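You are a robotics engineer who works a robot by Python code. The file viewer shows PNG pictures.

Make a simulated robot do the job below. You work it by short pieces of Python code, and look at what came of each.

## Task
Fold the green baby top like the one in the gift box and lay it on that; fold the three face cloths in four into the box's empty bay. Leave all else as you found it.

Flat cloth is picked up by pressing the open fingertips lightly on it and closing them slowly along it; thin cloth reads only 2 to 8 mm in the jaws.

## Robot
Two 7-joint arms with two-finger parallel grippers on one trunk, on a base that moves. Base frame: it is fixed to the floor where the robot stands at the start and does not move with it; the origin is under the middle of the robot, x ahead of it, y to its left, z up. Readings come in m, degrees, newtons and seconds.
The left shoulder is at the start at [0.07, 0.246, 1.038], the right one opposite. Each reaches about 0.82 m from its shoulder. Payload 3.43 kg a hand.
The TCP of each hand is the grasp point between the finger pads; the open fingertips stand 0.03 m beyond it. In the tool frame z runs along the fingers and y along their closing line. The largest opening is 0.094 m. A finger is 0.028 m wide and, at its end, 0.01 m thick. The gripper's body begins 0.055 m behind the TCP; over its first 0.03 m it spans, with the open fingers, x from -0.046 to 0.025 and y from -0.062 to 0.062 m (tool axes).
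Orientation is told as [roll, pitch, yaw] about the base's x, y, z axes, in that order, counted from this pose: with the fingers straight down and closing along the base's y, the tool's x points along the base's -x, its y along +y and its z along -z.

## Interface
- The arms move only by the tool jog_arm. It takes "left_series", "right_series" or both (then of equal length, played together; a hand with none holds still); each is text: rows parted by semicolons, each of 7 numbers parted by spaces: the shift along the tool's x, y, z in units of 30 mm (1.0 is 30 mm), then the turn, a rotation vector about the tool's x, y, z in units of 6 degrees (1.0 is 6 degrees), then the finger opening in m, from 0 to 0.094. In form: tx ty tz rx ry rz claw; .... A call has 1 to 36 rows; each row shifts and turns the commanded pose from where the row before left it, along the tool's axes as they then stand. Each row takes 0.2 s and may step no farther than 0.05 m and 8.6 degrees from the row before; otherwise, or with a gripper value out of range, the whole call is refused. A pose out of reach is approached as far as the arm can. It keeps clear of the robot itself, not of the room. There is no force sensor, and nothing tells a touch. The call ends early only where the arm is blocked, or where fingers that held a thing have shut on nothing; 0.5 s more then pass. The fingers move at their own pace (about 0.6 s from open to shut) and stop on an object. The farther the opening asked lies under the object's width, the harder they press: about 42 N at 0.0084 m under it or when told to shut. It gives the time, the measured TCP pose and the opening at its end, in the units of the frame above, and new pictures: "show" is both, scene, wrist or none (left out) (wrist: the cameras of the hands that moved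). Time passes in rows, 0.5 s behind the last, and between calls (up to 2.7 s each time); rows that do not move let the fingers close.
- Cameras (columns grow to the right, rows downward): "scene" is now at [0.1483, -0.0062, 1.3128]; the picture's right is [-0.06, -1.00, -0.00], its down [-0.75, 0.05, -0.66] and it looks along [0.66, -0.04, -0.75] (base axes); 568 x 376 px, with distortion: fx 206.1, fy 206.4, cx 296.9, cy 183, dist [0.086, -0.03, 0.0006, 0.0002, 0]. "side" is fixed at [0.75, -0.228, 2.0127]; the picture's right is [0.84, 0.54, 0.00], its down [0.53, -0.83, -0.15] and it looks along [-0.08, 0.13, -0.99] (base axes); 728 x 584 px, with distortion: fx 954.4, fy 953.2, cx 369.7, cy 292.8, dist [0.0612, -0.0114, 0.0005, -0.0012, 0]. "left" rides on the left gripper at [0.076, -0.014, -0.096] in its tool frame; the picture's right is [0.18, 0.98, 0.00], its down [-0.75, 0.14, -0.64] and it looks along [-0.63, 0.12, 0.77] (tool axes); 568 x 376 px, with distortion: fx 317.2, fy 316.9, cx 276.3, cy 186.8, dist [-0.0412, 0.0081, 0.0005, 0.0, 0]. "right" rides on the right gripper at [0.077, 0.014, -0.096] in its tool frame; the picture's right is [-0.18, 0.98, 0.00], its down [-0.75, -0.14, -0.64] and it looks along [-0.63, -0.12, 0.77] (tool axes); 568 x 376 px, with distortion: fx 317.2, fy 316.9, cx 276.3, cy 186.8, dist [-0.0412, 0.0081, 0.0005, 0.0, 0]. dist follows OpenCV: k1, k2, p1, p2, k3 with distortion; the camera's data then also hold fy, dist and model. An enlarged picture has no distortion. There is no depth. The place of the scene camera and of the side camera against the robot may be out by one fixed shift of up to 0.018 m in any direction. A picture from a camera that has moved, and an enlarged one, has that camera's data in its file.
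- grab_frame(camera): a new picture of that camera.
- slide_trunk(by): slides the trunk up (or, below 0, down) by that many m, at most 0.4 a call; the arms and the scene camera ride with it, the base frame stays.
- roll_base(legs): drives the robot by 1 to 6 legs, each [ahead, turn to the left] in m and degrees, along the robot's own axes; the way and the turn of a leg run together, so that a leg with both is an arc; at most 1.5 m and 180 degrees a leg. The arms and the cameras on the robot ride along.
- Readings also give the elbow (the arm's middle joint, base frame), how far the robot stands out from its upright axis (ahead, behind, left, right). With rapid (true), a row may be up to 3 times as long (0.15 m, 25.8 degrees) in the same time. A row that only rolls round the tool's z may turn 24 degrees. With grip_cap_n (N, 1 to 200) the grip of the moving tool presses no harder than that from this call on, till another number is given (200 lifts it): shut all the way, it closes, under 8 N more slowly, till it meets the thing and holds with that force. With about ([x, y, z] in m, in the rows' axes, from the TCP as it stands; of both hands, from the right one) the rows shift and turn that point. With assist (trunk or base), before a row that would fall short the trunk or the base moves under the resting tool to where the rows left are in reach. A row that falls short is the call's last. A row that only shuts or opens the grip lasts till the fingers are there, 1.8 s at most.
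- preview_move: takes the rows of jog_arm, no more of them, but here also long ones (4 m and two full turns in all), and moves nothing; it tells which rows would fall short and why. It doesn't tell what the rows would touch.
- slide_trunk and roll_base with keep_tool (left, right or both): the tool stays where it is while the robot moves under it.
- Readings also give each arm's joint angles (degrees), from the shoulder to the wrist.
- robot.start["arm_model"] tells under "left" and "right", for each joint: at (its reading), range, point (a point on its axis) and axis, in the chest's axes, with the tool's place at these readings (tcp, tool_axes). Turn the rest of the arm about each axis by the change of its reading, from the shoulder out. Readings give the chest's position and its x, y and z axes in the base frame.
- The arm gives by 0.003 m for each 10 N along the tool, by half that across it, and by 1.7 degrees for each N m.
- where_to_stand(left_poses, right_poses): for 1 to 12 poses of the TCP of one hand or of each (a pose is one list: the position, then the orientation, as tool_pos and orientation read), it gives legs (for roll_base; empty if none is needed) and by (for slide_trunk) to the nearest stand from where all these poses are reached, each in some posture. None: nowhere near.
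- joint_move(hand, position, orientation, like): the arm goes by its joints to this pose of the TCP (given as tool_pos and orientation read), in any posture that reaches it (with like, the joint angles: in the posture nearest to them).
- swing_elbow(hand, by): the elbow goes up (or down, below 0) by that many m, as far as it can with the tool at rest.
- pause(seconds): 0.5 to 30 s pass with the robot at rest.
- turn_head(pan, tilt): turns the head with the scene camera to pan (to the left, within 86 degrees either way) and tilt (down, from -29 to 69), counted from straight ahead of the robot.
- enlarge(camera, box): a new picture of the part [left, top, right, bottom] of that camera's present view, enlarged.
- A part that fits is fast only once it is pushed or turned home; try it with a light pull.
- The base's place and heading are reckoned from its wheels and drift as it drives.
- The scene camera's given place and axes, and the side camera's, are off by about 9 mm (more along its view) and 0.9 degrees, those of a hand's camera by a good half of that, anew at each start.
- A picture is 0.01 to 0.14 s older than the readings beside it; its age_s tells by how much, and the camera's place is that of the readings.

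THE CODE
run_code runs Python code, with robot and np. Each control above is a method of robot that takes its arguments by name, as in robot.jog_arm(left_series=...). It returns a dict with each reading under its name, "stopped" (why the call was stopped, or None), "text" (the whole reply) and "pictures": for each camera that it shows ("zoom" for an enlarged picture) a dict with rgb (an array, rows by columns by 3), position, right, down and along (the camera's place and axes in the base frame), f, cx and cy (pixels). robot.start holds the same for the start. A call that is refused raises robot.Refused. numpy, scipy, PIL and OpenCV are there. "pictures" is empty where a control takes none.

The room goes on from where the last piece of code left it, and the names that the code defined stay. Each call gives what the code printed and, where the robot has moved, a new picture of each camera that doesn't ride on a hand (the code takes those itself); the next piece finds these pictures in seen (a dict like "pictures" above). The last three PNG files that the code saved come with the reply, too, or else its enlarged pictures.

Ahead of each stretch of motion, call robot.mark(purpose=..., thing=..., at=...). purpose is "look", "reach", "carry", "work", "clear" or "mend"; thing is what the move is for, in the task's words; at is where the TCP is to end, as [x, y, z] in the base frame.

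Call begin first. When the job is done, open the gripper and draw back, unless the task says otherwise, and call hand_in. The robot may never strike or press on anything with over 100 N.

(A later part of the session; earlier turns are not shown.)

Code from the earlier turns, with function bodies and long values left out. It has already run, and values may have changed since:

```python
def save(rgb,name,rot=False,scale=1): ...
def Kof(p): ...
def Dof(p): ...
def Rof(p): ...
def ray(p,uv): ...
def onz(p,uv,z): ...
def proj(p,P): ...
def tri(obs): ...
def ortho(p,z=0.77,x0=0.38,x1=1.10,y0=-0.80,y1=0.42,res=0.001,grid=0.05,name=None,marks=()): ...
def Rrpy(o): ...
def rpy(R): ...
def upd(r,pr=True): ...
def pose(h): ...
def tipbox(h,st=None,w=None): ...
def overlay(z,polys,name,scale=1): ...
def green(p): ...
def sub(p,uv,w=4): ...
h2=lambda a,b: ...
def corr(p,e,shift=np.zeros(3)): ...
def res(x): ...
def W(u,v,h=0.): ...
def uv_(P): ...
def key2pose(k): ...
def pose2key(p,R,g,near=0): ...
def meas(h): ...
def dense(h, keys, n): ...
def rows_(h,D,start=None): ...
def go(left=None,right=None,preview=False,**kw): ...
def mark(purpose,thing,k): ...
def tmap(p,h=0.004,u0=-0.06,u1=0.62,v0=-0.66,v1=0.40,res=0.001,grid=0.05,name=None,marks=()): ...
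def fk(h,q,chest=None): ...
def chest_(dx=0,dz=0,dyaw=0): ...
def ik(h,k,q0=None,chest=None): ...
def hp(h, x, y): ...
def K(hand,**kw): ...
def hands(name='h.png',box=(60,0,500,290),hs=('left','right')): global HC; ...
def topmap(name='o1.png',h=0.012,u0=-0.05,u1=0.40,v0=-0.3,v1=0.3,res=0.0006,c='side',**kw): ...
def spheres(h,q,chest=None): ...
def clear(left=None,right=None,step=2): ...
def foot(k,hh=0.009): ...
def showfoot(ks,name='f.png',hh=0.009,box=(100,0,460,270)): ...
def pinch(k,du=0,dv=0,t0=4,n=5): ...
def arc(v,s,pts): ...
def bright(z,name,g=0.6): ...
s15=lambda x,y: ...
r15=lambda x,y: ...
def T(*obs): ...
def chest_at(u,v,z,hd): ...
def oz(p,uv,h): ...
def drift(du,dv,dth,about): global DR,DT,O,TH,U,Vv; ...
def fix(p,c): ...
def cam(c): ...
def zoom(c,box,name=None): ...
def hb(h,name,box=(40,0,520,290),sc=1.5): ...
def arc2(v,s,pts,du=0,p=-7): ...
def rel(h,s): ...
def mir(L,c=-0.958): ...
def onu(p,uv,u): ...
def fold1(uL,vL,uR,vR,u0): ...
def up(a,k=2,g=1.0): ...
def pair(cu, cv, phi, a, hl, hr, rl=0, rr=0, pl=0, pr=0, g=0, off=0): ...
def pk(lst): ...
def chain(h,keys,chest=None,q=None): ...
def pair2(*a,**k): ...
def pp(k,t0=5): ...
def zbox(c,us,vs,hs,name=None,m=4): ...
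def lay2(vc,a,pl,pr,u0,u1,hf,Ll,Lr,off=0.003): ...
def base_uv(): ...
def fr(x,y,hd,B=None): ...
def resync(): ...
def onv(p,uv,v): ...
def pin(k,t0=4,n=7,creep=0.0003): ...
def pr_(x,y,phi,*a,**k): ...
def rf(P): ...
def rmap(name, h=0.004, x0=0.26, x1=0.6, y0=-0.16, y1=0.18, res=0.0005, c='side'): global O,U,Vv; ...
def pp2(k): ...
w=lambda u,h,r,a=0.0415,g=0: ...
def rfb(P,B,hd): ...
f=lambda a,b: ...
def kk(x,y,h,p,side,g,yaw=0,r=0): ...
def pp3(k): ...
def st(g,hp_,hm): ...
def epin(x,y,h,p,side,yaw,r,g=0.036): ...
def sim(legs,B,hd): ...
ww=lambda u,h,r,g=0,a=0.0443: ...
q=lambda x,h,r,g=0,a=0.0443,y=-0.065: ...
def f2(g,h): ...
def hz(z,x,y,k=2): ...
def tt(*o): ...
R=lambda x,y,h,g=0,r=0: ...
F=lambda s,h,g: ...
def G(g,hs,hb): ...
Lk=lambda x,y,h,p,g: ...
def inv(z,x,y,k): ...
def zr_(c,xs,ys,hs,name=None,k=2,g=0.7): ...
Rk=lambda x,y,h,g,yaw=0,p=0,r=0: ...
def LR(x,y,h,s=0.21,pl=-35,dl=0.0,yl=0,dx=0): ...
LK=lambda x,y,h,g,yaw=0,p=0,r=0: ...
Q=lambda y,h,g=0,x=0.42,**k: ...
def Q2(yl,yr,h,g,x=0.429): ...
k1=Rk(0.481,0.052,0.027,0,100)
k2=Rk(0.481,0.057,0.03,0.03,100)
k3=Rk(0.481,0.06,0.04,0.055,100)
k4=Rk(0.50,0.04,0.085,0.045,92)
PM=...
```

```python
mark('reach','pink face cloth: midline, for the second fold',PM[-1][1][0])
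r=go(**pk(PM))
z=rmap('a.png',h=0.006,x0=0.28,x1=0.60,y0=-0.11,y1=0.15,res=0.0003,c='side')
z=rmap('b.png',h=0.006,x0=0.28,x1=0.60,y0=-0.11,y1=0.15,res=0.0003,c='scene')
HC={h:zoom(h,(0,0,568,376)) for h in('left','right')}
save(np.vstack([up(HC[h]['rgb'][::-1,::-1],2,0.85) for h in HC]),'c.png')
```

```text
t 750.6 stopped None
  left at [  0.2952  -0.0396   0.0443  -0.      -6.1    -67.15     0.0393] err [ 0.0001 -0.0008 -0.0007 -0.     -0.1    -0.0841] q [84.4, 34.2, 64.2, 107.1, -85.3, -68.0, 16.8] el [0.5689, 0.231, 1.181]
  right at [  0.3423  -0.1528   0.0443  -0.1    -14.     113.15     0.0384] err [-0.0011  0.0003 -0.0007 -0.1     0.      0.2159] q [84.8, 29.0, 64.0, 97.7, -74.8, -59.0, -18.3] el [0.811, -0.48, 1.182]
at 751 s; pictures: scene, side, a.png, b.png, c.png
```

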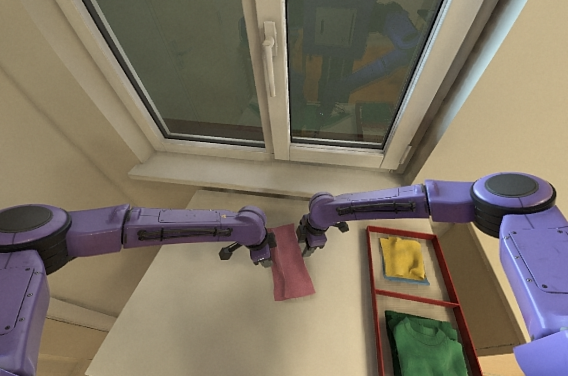

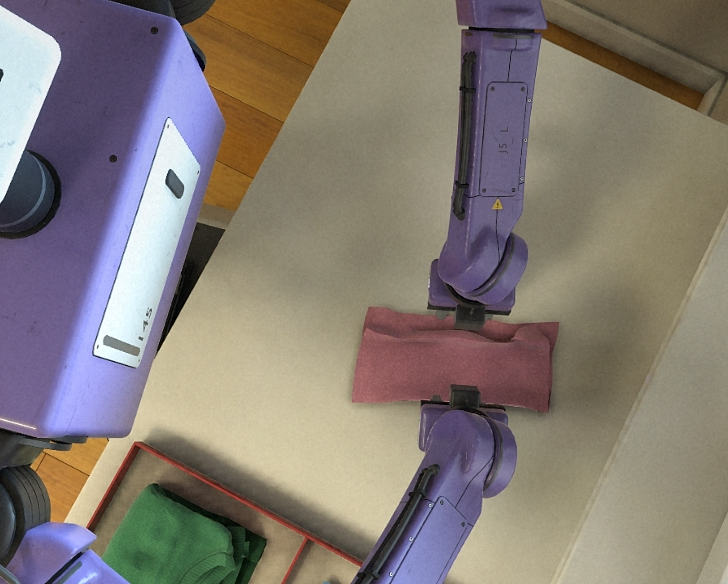

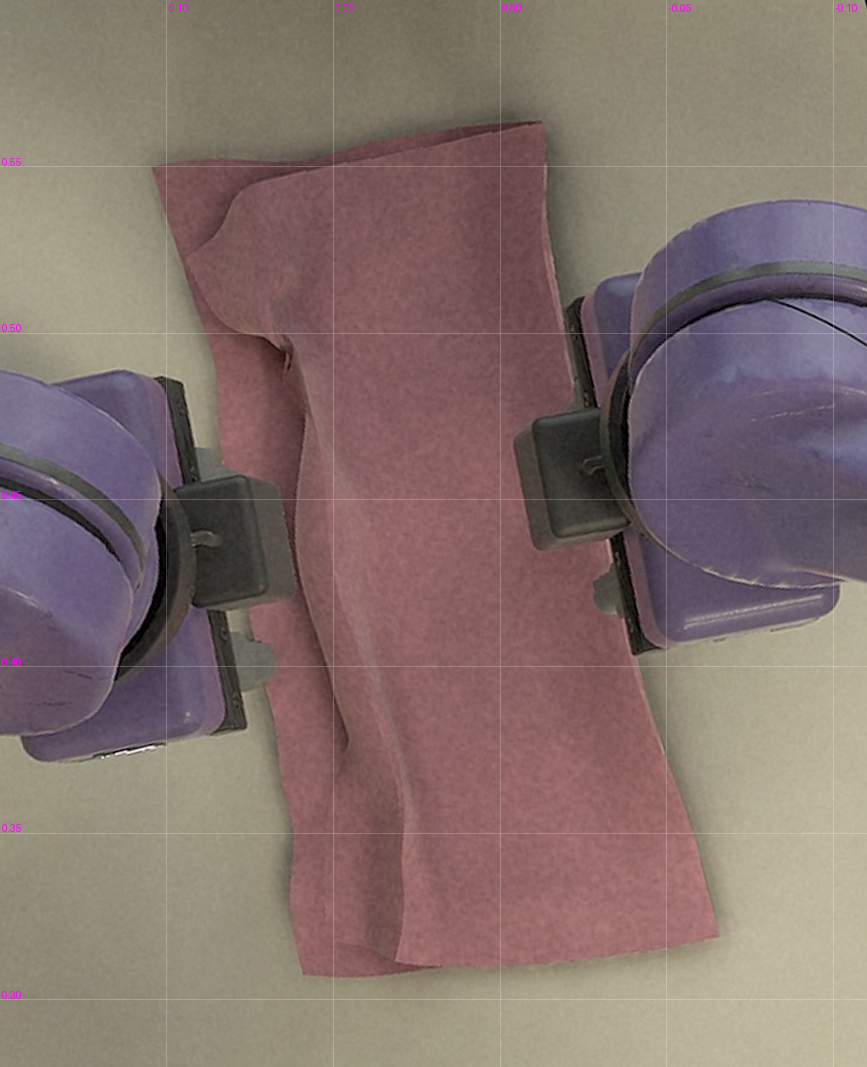

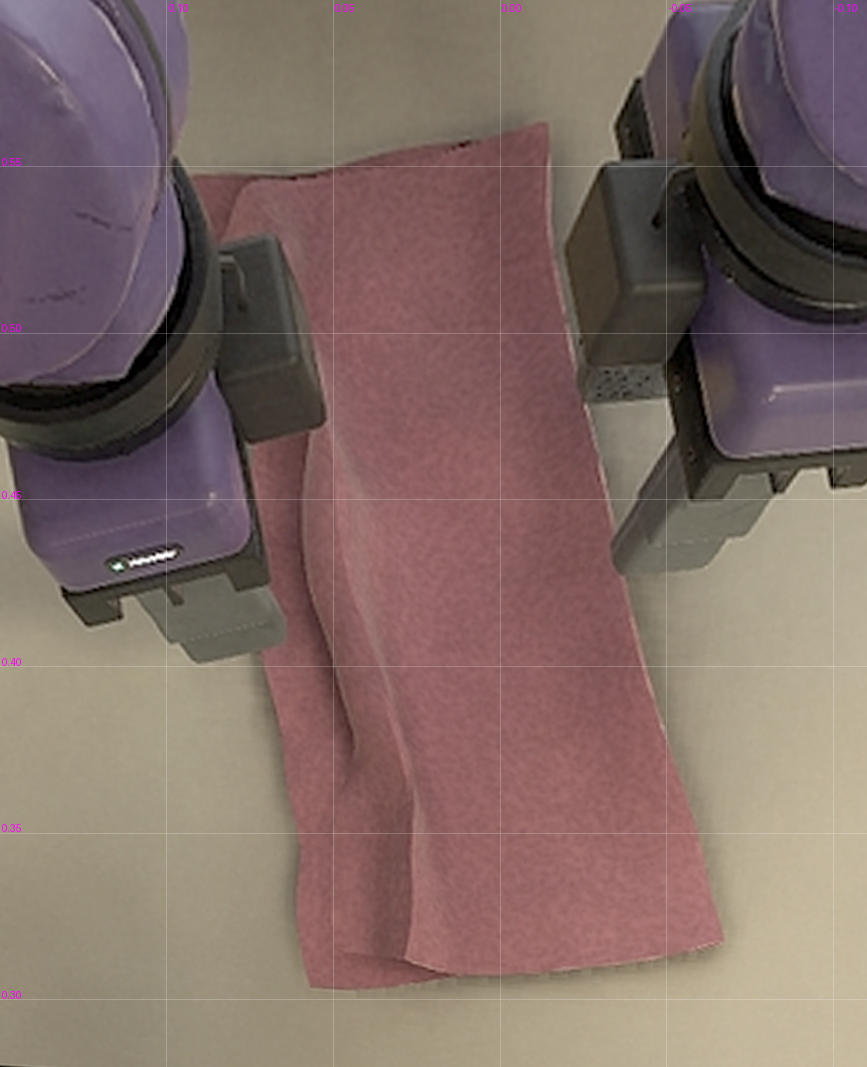

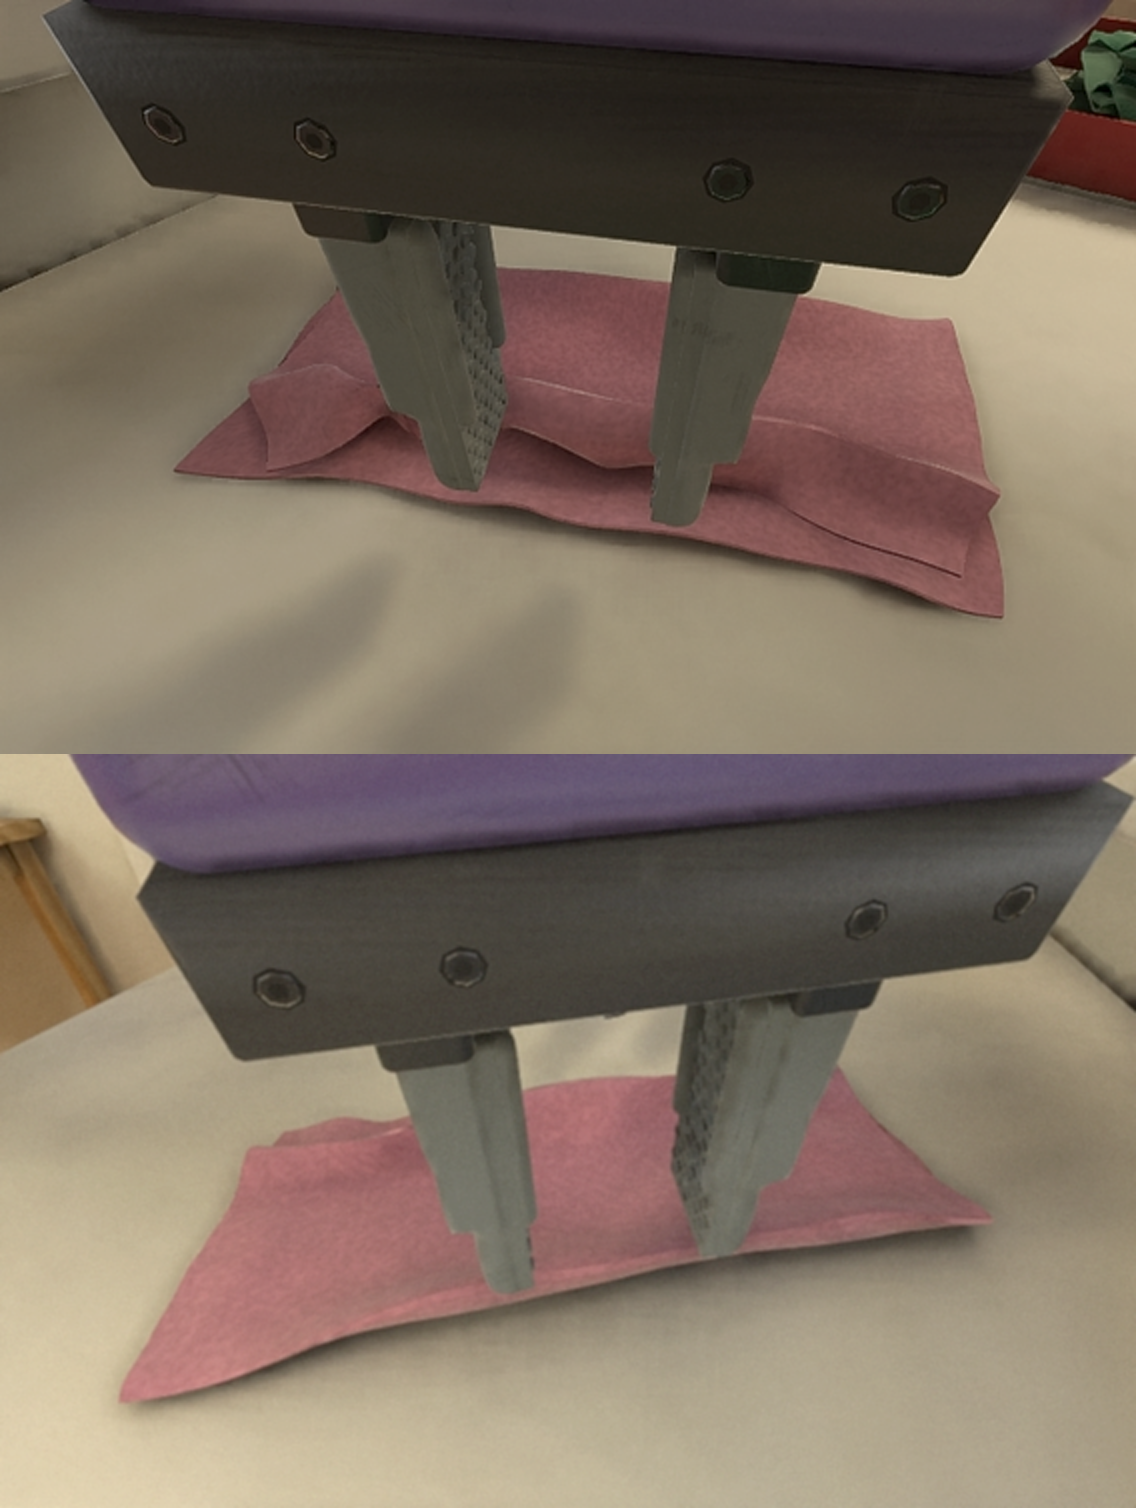

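```python
def MM(hl,hr,g,dl=0.0):
    return kk(0.429,0.055+dl,hl,-6,'left',g,9.5),kk(0.441,-0.016,hr,-15.5,'right',g,9.5)
PP=[(5,MM(0.03,0.028,0.038,-0.001)),(11,MM(0.0057,0.0069,0.038))]
r=go(**pk(PP),preview=True);clear(**pk(PP),step=2)
if 'every row' in r['text']:
    r=go(**pk(PP))
    HC={h:zoom(h,(60,0,500,290)) for h in('left','right')}
    save(np.vstack([up(HC[h]['rgb'][::-1,::-1],2,0.85) for h in HC]),'c.png')
    z=rmap('a.png',h=0.006,x0=0.28,x1=0.60,y0=-0.11,y1=0.15,res=0.0004,c='side')
```

```text
left max step [0.009 0.413]
right max step [0.008 0.583]
every row is in reach
clearance [0.009, -0.016, -0.02, -0.02, -0.019, -0.019]
t 753.2 stopped None
  left at [  0.3092  -0.0633   0.0076   0.1     -6.     -68.65     0.0384] err [ 0.0001 -0.001   0.0019  0.1     0.     -0.0841] q [79.2, 27.0, 64.3, 97.9, -87.2, -65.3, 14.0] el [0.59, 0.203, 1.156]
  right at [  0.3346  -0.1287   0.0102  -0.1    -15.2    111.55     0.0384] err [-0.0009  0.0006  0.0033 -0.1     0.3     0.1159] q [79.8, 23.8, 63.8, 91.5, -77.9, -54.9, -17.6] el [0.808, -0.455, 1.158]
at 753 s; pictures: scene, side, c.png, a.png
```

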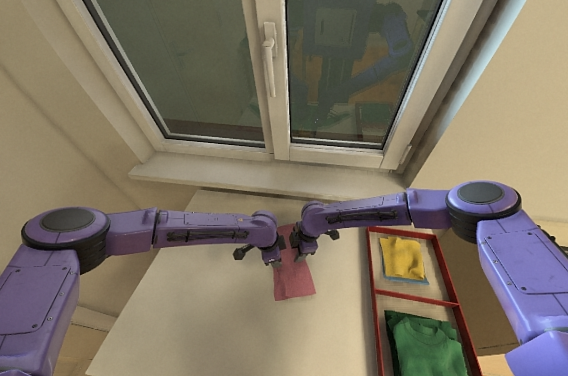

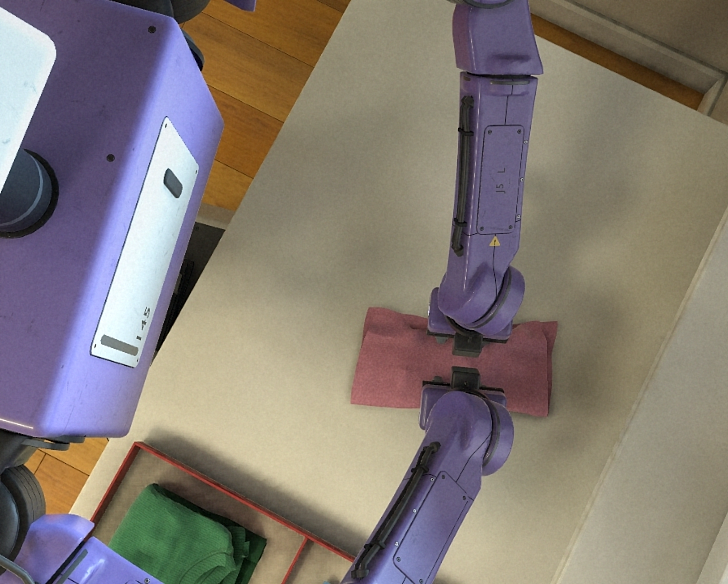

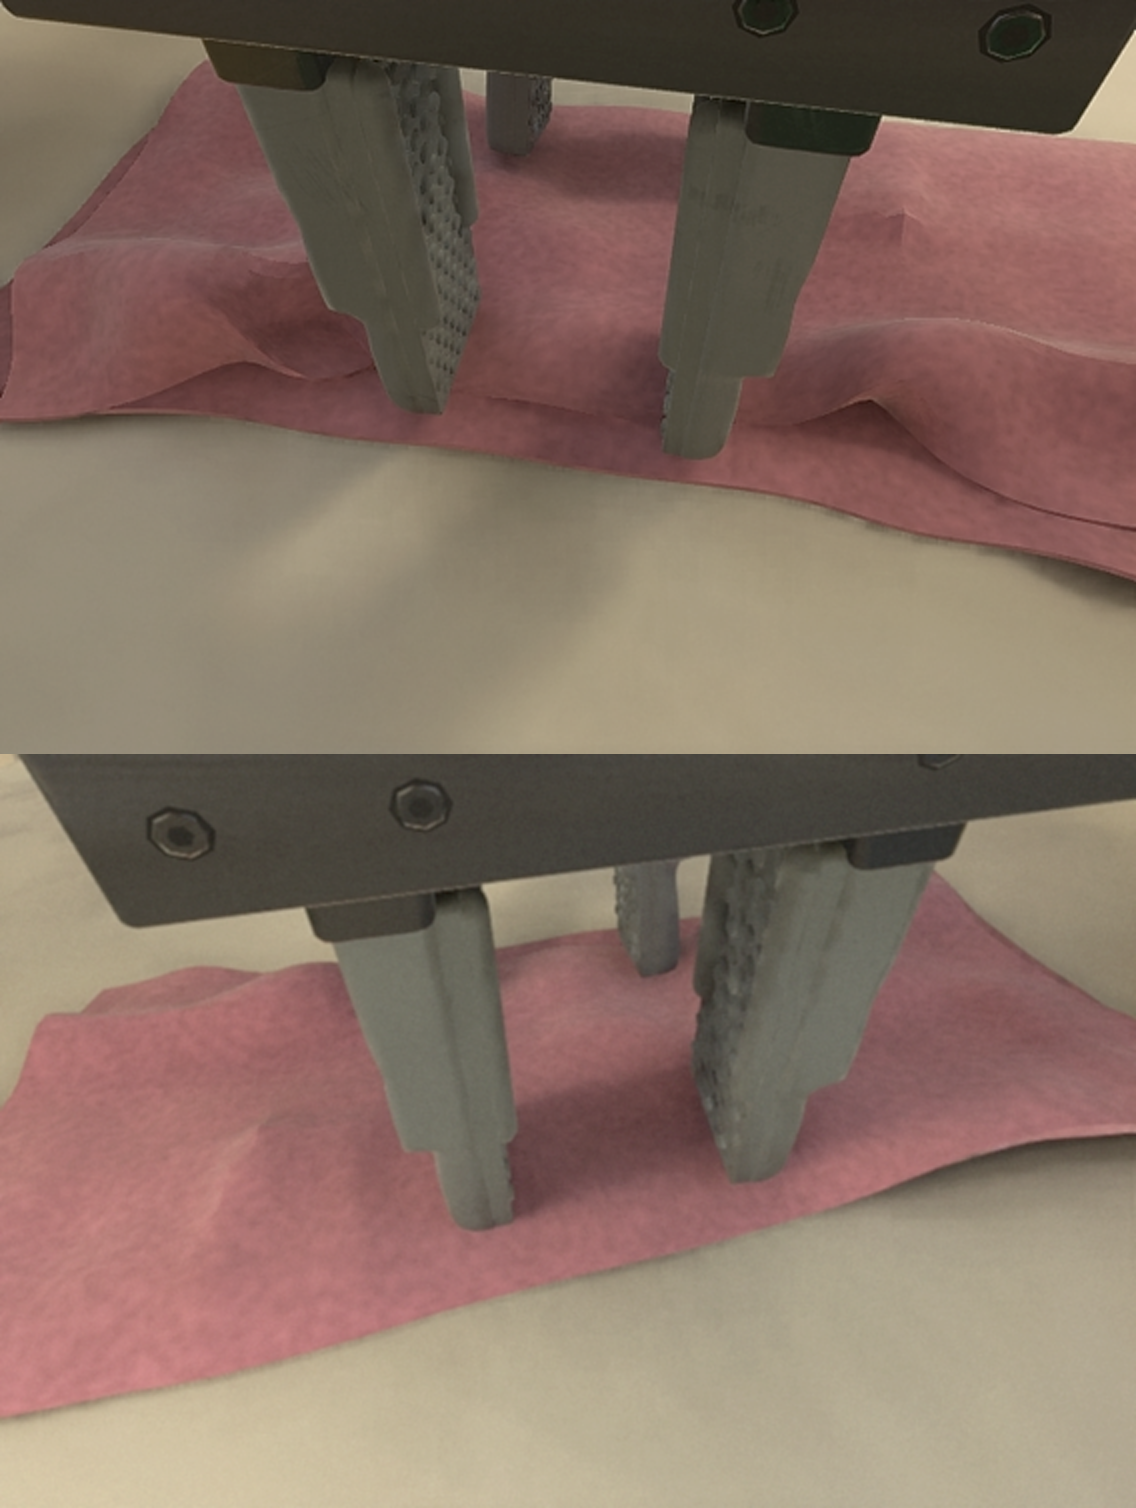

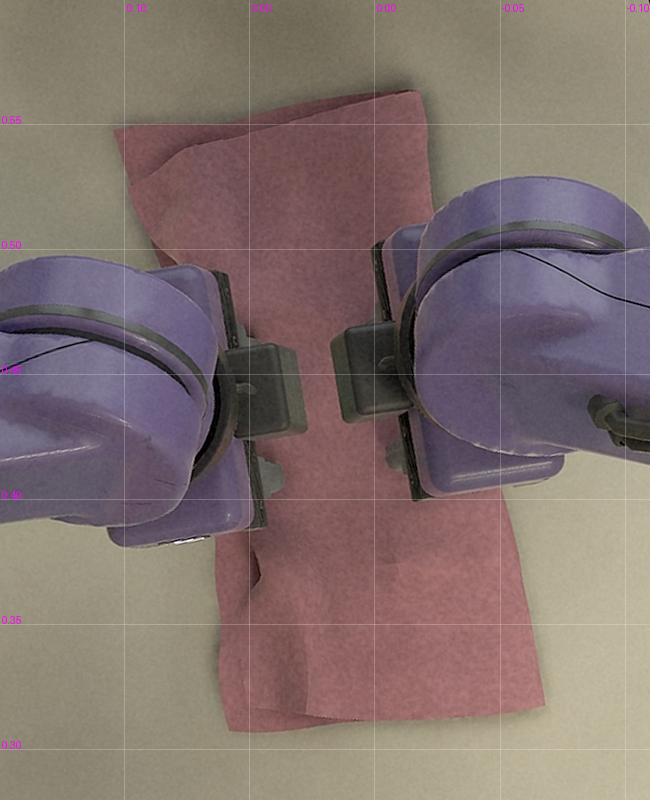

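```python
PP=[(1,MM(0.0057,0.0076,0.038)),(8,MM(0.006,0.008,0.012)),(10,MM(0.0068,0.009,0))]
mark('work','pink face cloth: second fold',PP[-1][1][0])
r=go(**pk(PP))
HC={h:zoom(h,(60,0,500,290)) for h in('left','right')}
save(np.vstack([up(HC[h]['rgb'][::-1,::-1],2,0.85) for h in HC]),'c.png')
z=rmap('a.png',h=0.006,x0=0.28,x1=0.60,y0=-0.11,y1=0.15,res=0.0004,c='side')
```

```text
t 761.2 stopped None
  left at [  0.3092  -0.063    0.0078   0.2     -6.1    -68.45     0.0073] err [ 0.0001 -0.0007  0.001   0.2    -0.1     0.1159] q [79.5, 27.1, 64.1, 98.2, -87.4, -65.0, 14.3] el [0.59, 0.203, 1.157]
  right at [  0.3341  -0.1287   0.0106  -0.3    -15.8    111.45     0.0029] err [-0.0015  0.0006  0.0016 -0.3    -0.3     0.0159] q [79.8, 24.3, 63.7, 92.0, -78.1, -54.1, -17.7] el [0.808, -0.457, 1.158]
at 761 s; pictures: scene, side, c.png, a.png
```

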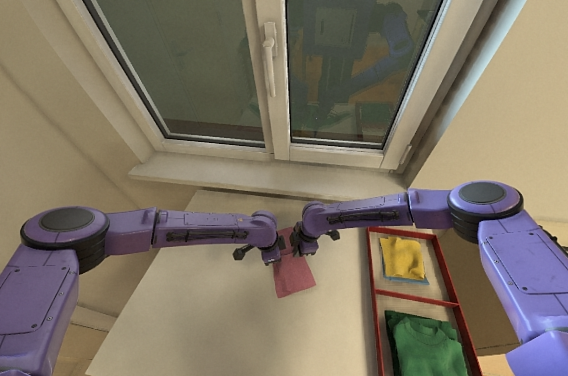

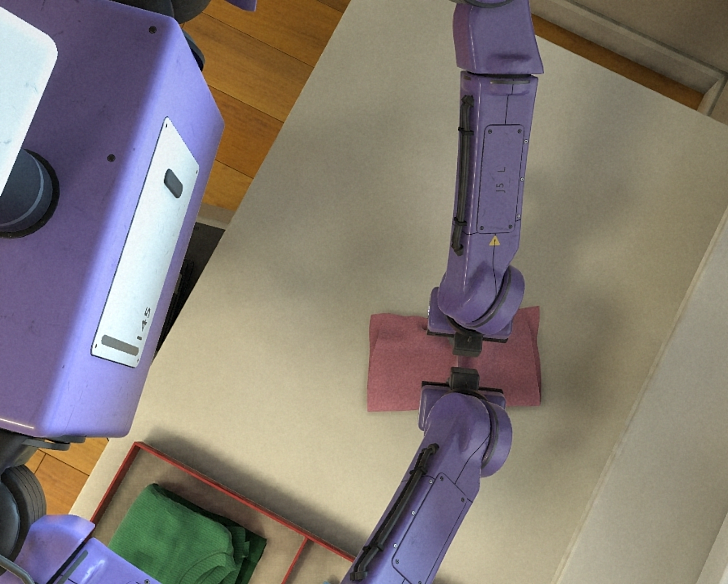

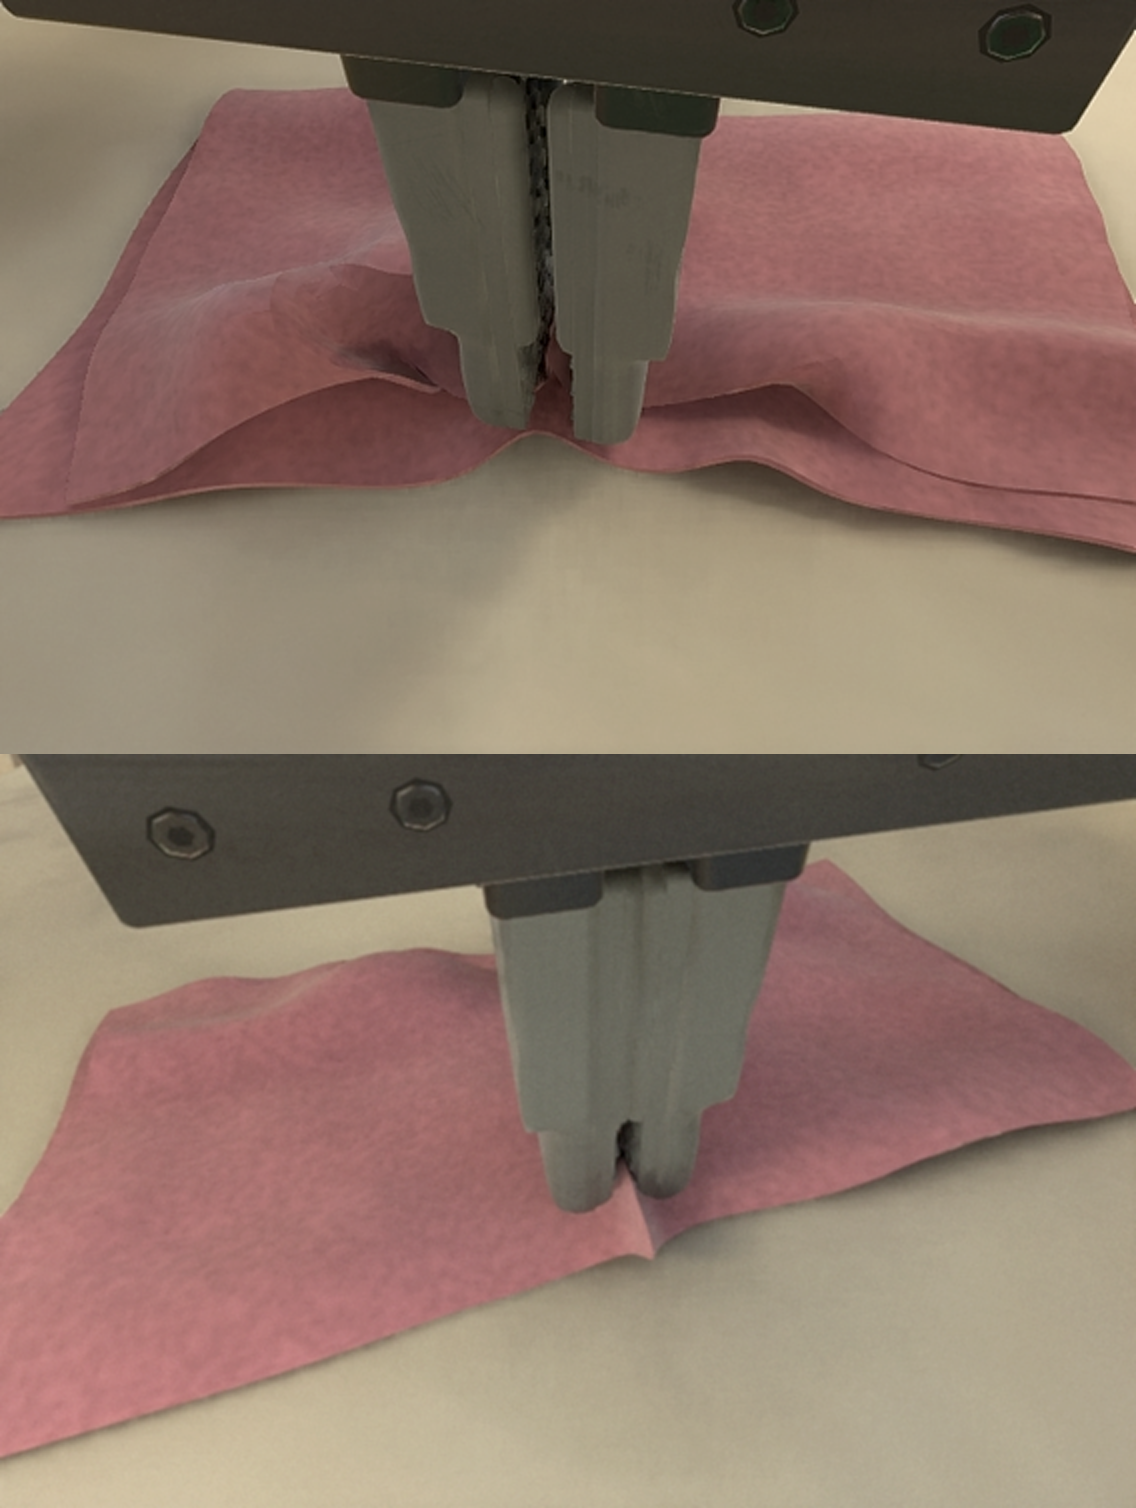

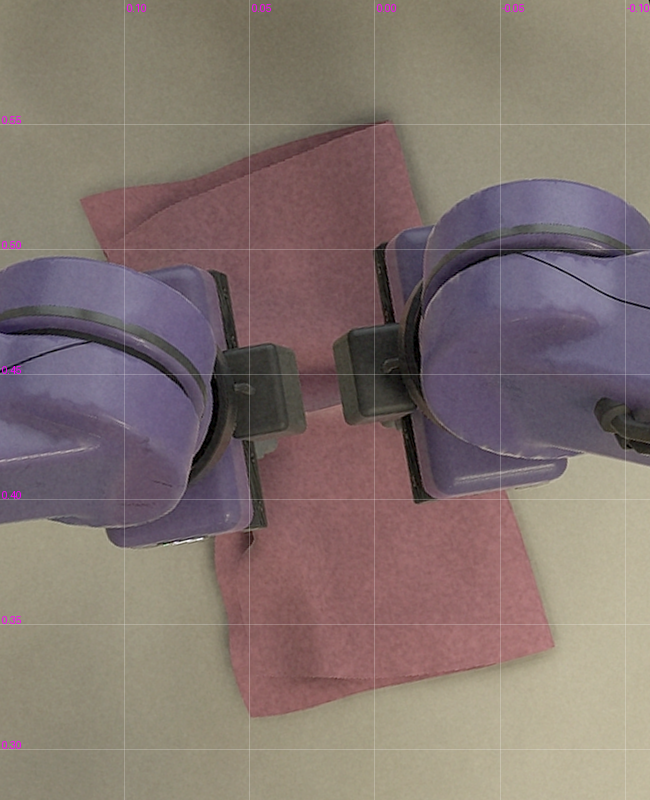

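```python
PP=[(7,MM(0.05,0.052,0))]
r=go(**pk(PP))
HC={h:zoom(h,(60,0,500,290)) for h in('left','right')}
save(np.vstack([up(HC[h]['rgb'][::-1,::-1],2,0.85) for h in HC]),'c.png')
zs=zr_('scene',[0.31,0.52],[-0.07,0.11],[0,0.05],'a.png',k=2)
```

```text
t 763.0 stopped None
  left at [  0.3097  -0.0628   0.0493   0.      -6.1    -68.45     0.0072] err [ 0.0005 -0.0005 -0.0007  0.     -0.1     0.1159] q [84.0, 29.5, 65.9, 103.3, -82.8, -69.4, 16.1] el [0.586, 0.214, 1.179]
  right at [  0.3348  -0.1292   0.0513  -0.3    -15.6    111.45     0.0027] err [-0.0008  0.0001 -0.0007 -0.3    -0.1     0.0159] q [84.2, 26.8, 65.4, 97.3, -75.4, -58.4, -14.7] el [0.812, -0.468, 1.18]
at 763 s; pictures: scene, side, c.png, a.png
```

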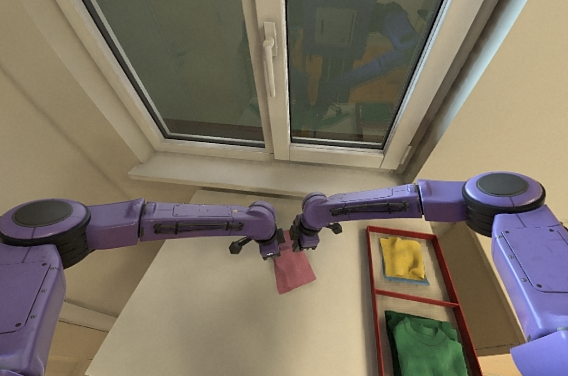

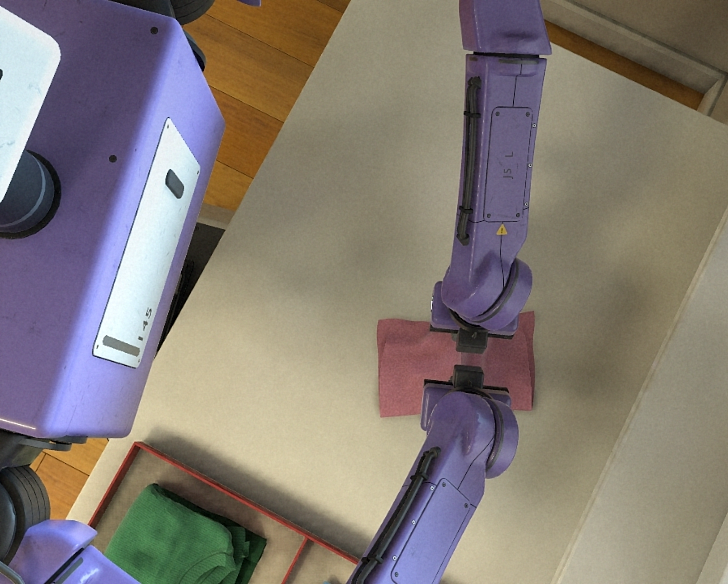

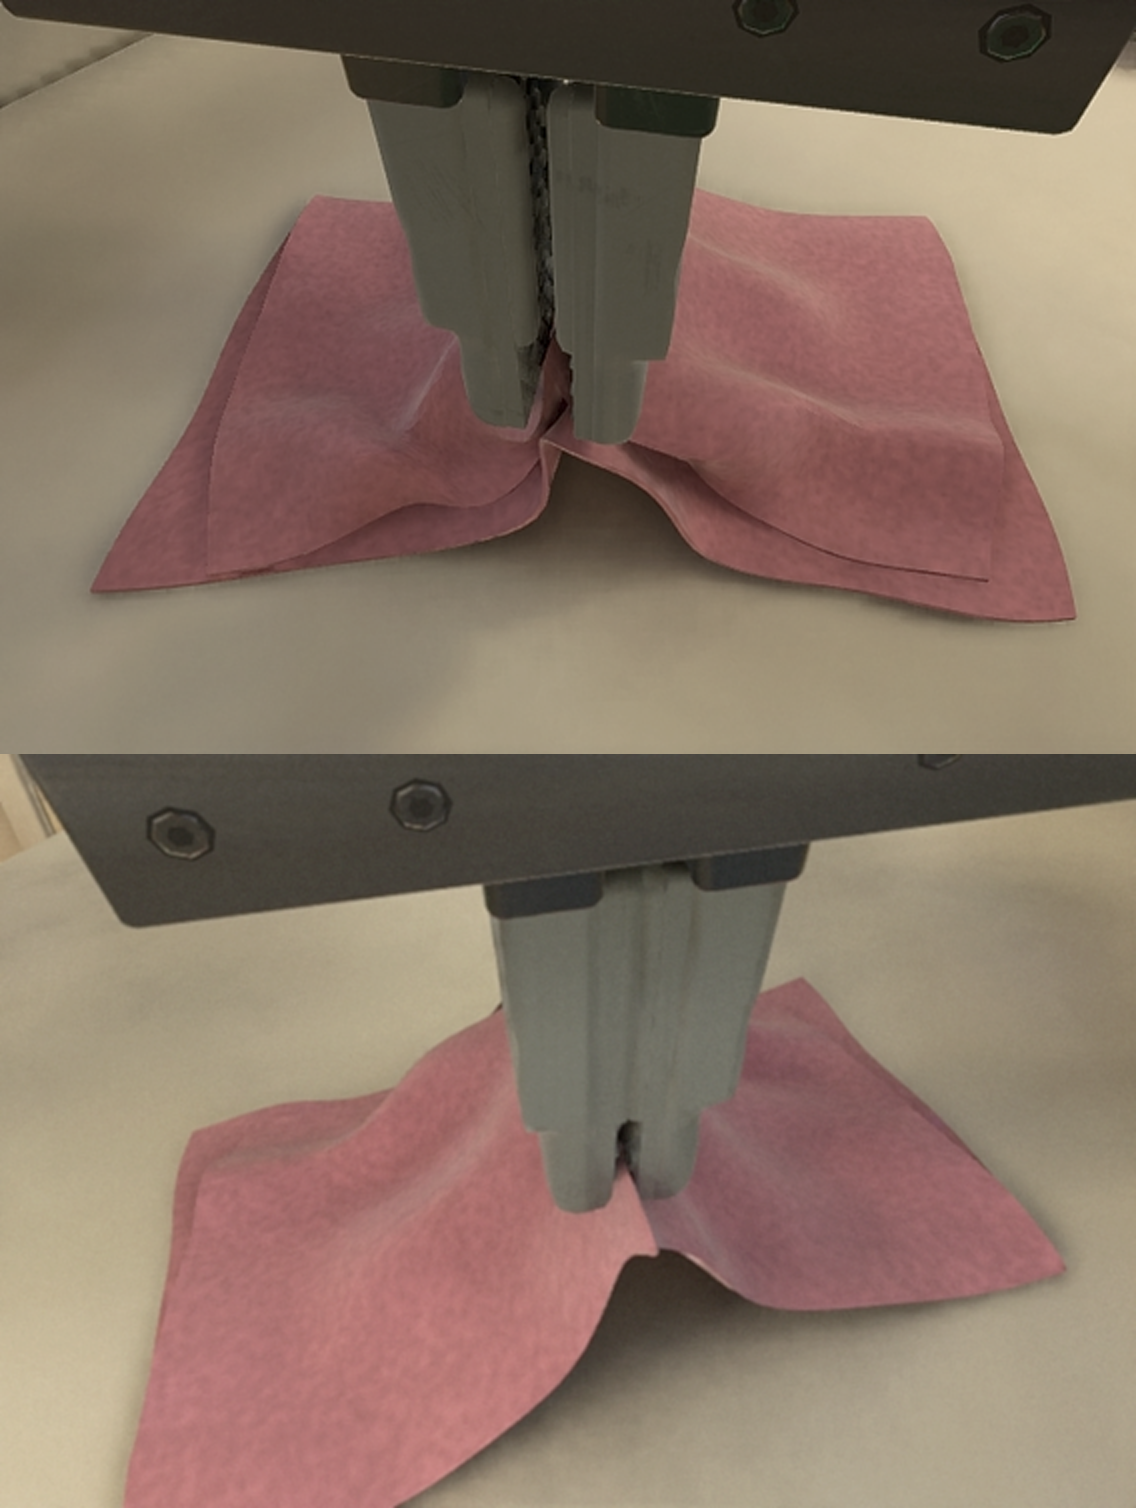

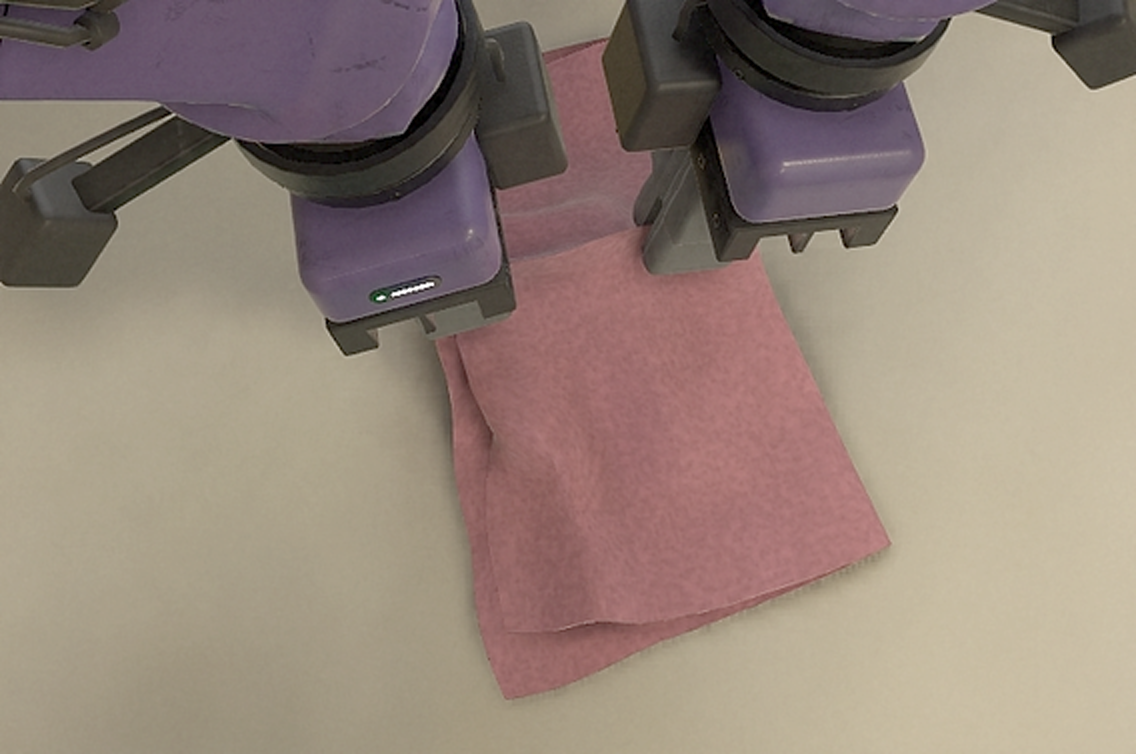

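```python
PP=[(11,MM(0.17,0.172,0))]
r=go(**pk(PP))
HC={h:zoom(h,(100,0,460,240)) for h in('left','right')}
save(np.vstack([up(HC[h]['rgb'][::-1,::-1],2,0.85) for h in HC]),'c.png')
zs=zr_('scene',[0.38,0.48],[-0.07,0.11],[0.02,0.18],'a.png',k=2)
```

```text
t 765.7 stopped None
  left at [  0.3098  -0.0628   0.1697   0.      -6.1    -68.45     0.0072] err [ 0.0006 -0.0005 -0.0003  0.     -0.1     0.1159] q [97.9, 34.0, 71.2, 112.2, -65.9, -80.6, 19.5] el [0.572, 0.23, 1.244]
  right at [  0.3347  -0.129    0.1718   0.2    -15.3    111.35     0.0027] err [-0.0008  0.0003 -0.0002  0.2     0.2    -0.0841] q [98.1, 30.9, 70.1, 106.1, -60.4, -69.9, -9.8] el [0.811, -0.488, 1.246]
at 766 s; pictures: scene, side, c.png, a.png
```

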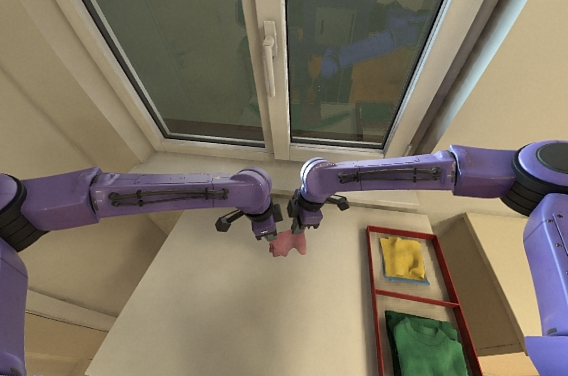

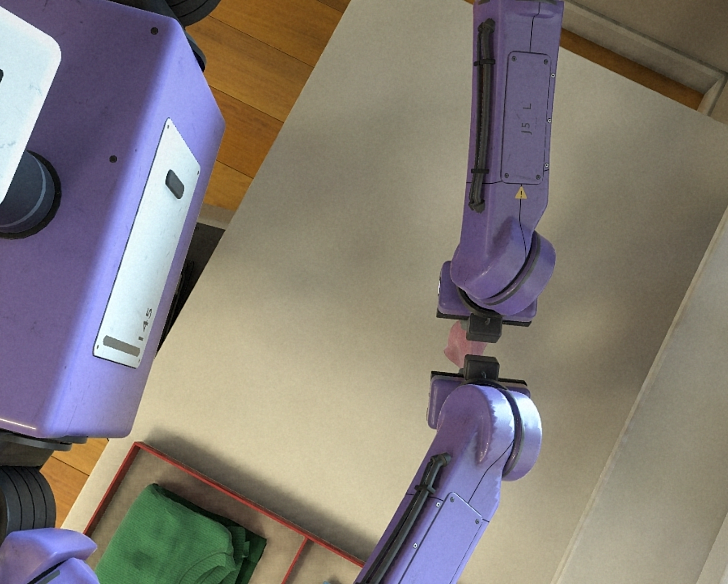

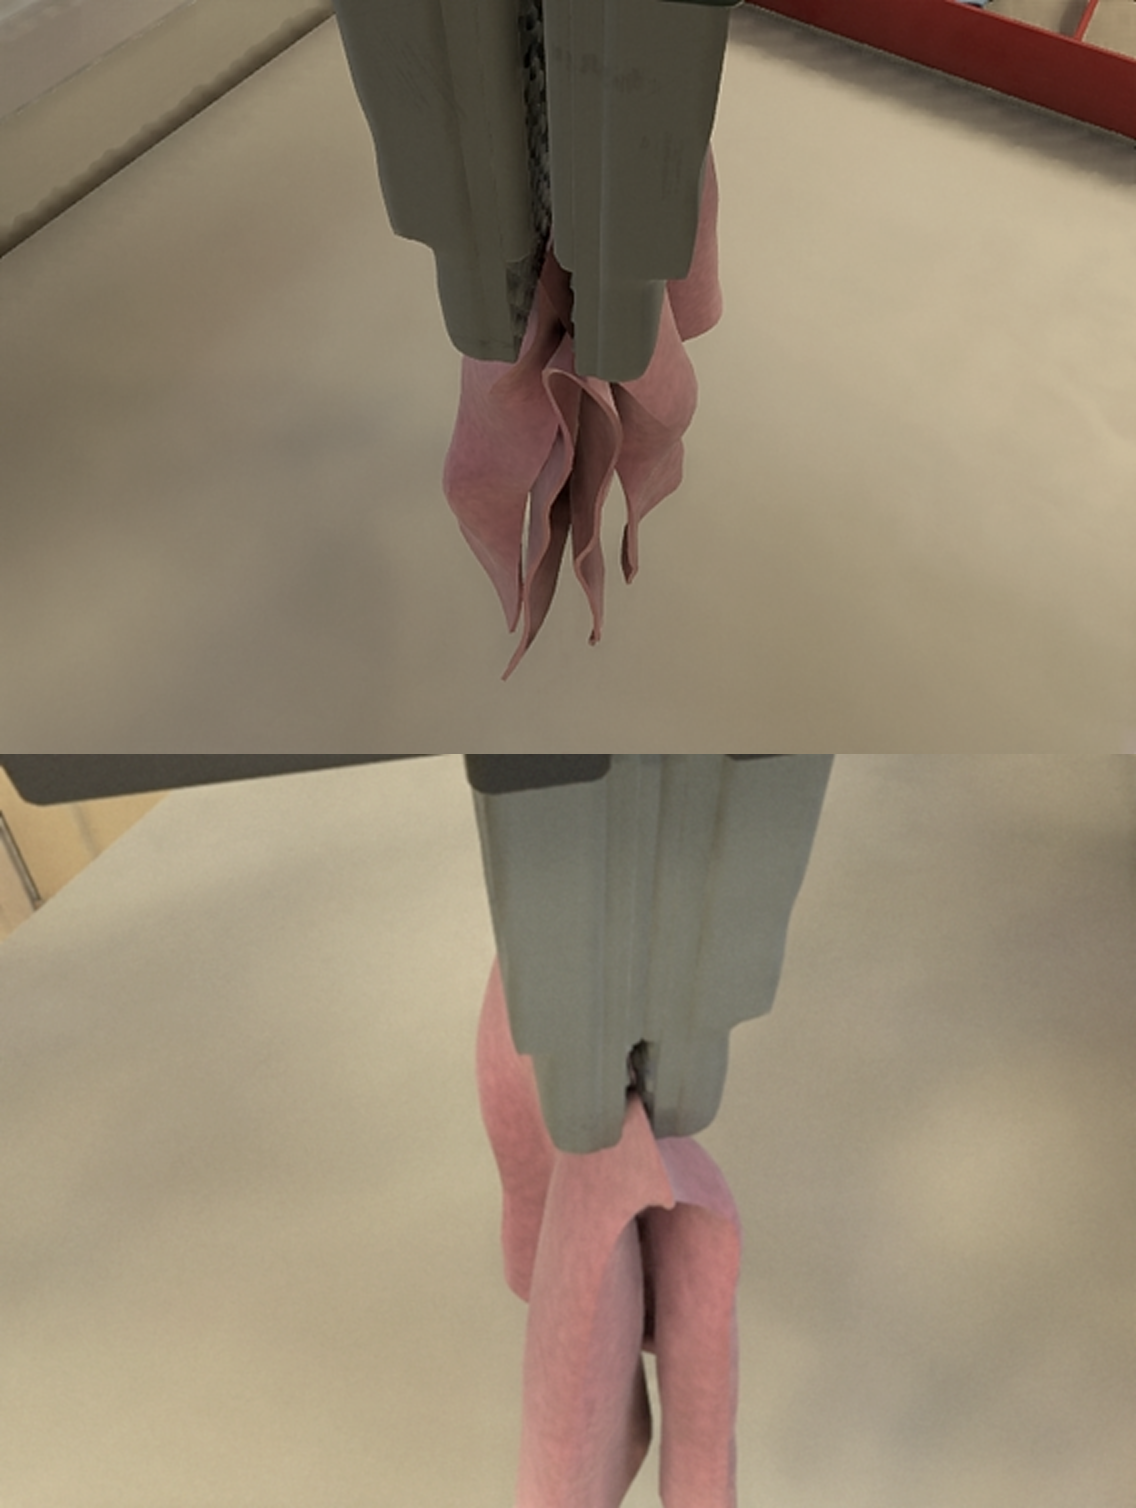

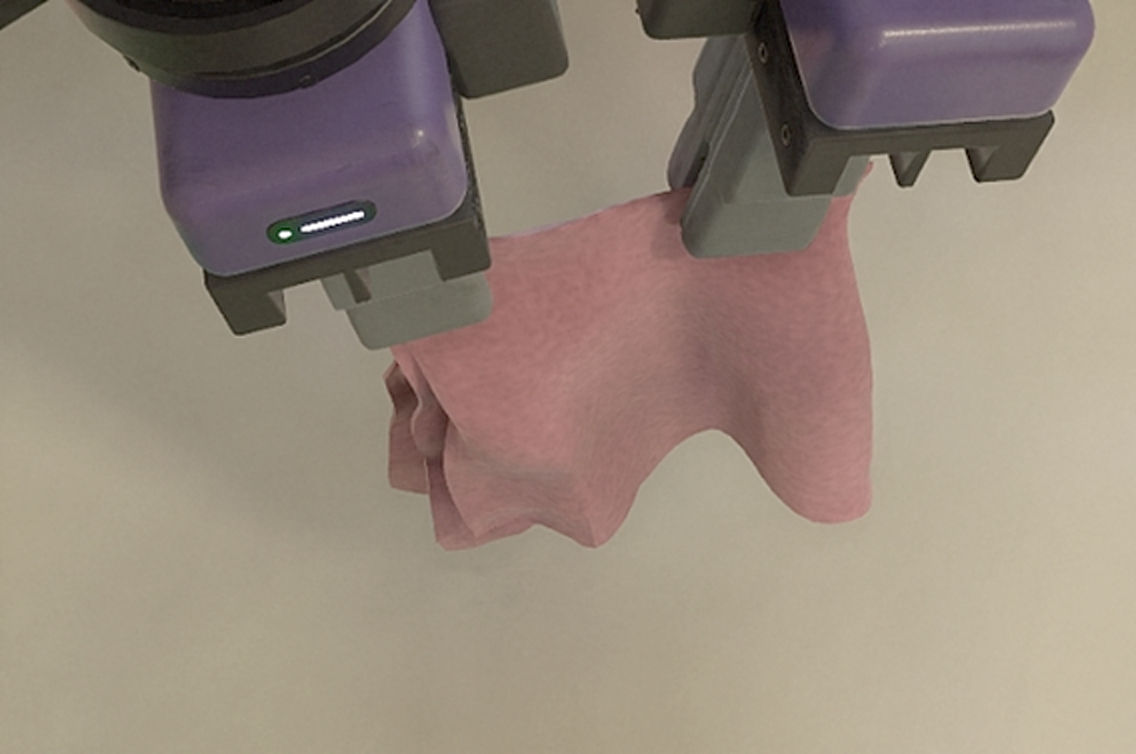

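```python
PP=[(5,(kk(0.429,0.057,0.195,-5,'left',0,9.5),kk(0.4415,-0.019,0.197,-13.5,'right',0,9.5)))]
mark('carry','pink face cloth: into the empty bay, on the yellow one',ww(0.414,0.05,7)[0])
r=go(**pk(PP))
r=upd(robot.roll_base(legs=[[0,-30]]));resync();B,HD=base_uv();print(B,HD)
HC={h:zoom(h,(100,0,460,240)) for h in('left','right')}
save(np.vstack([up(HC[h]['rgb'][::-1,::-1],2,0.85) for h in HC]),'c.png')
z=zbox('scene',[0.0,0.48],[-0.33,-0.62],[0,0.05]);tmap(z,h=0.05,u0=-0.02,u1=0.50,v0=-0.64,v1=-0.30,res=0.0005,name='a.png')
z=zbox('side',[0.0,0.48],[-0.33,-0.62],[0,0.05]);tmap(z,h=0.05,u0=-0.02,u1=0.50,v0=-0.64,v1=-0.30,res=0.0005,name='b.png')
```

```text
t 767.6 stopped None
  left at [  0.3088  -0.0614   0.195   -0.2     -5.2    -68.45     0.0072] err [ 0.0001 -0.0011  0.     -0.2    -0.2     0.1159] q [101.6, 34.0, 71.6, 112.7, -61.0, -83.3, 20.1] el [0.571, 0.229, 1.261]
  right at [  0.335   -0.1311   0.1962   0.     -13.7    111.45     0.0027] err [-0.0017  0.001  -0.0008  0.     -0.2     0.0159] q [102.0, 30.7, 70.2, 106.9, -56.8, -72.9, -8.2] el [0.809, -0.487, 1.263]
t 770.0 stopped None
  left [0.8133, -0.2718, 0.99] [-0.2, -5.3, -92.8] w 0.0072 q [100.4, 34.4, 72.8, 112.8, -61.4, -84.2, 20.5] el [0.78, 0.071, 1.257]
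  right [0.8081, -0.357, 0.9906] [0.0, -13.7, 87.0] w 0.0027 q [101.2, 30.9, 71.0, 106.8, -57.1, -73.6, -8.0] el [0.623, -0.67, 1.261]
  base [0.3801, -0.2388, -12.8] chest [0.3818, -0.2367, 1.2193]
left [  0.3256  -0.288    0.1951  -0.2     -5.3    -98.75     0.    ]
right [  0.3132  -0.3624   0.1965   0.     -13.7     81.05     0.    ]
[-0.0994 -0.2056] -18.506151485057266
at 770 s; pictures: scene, side, c.png, a.png, b.png
```

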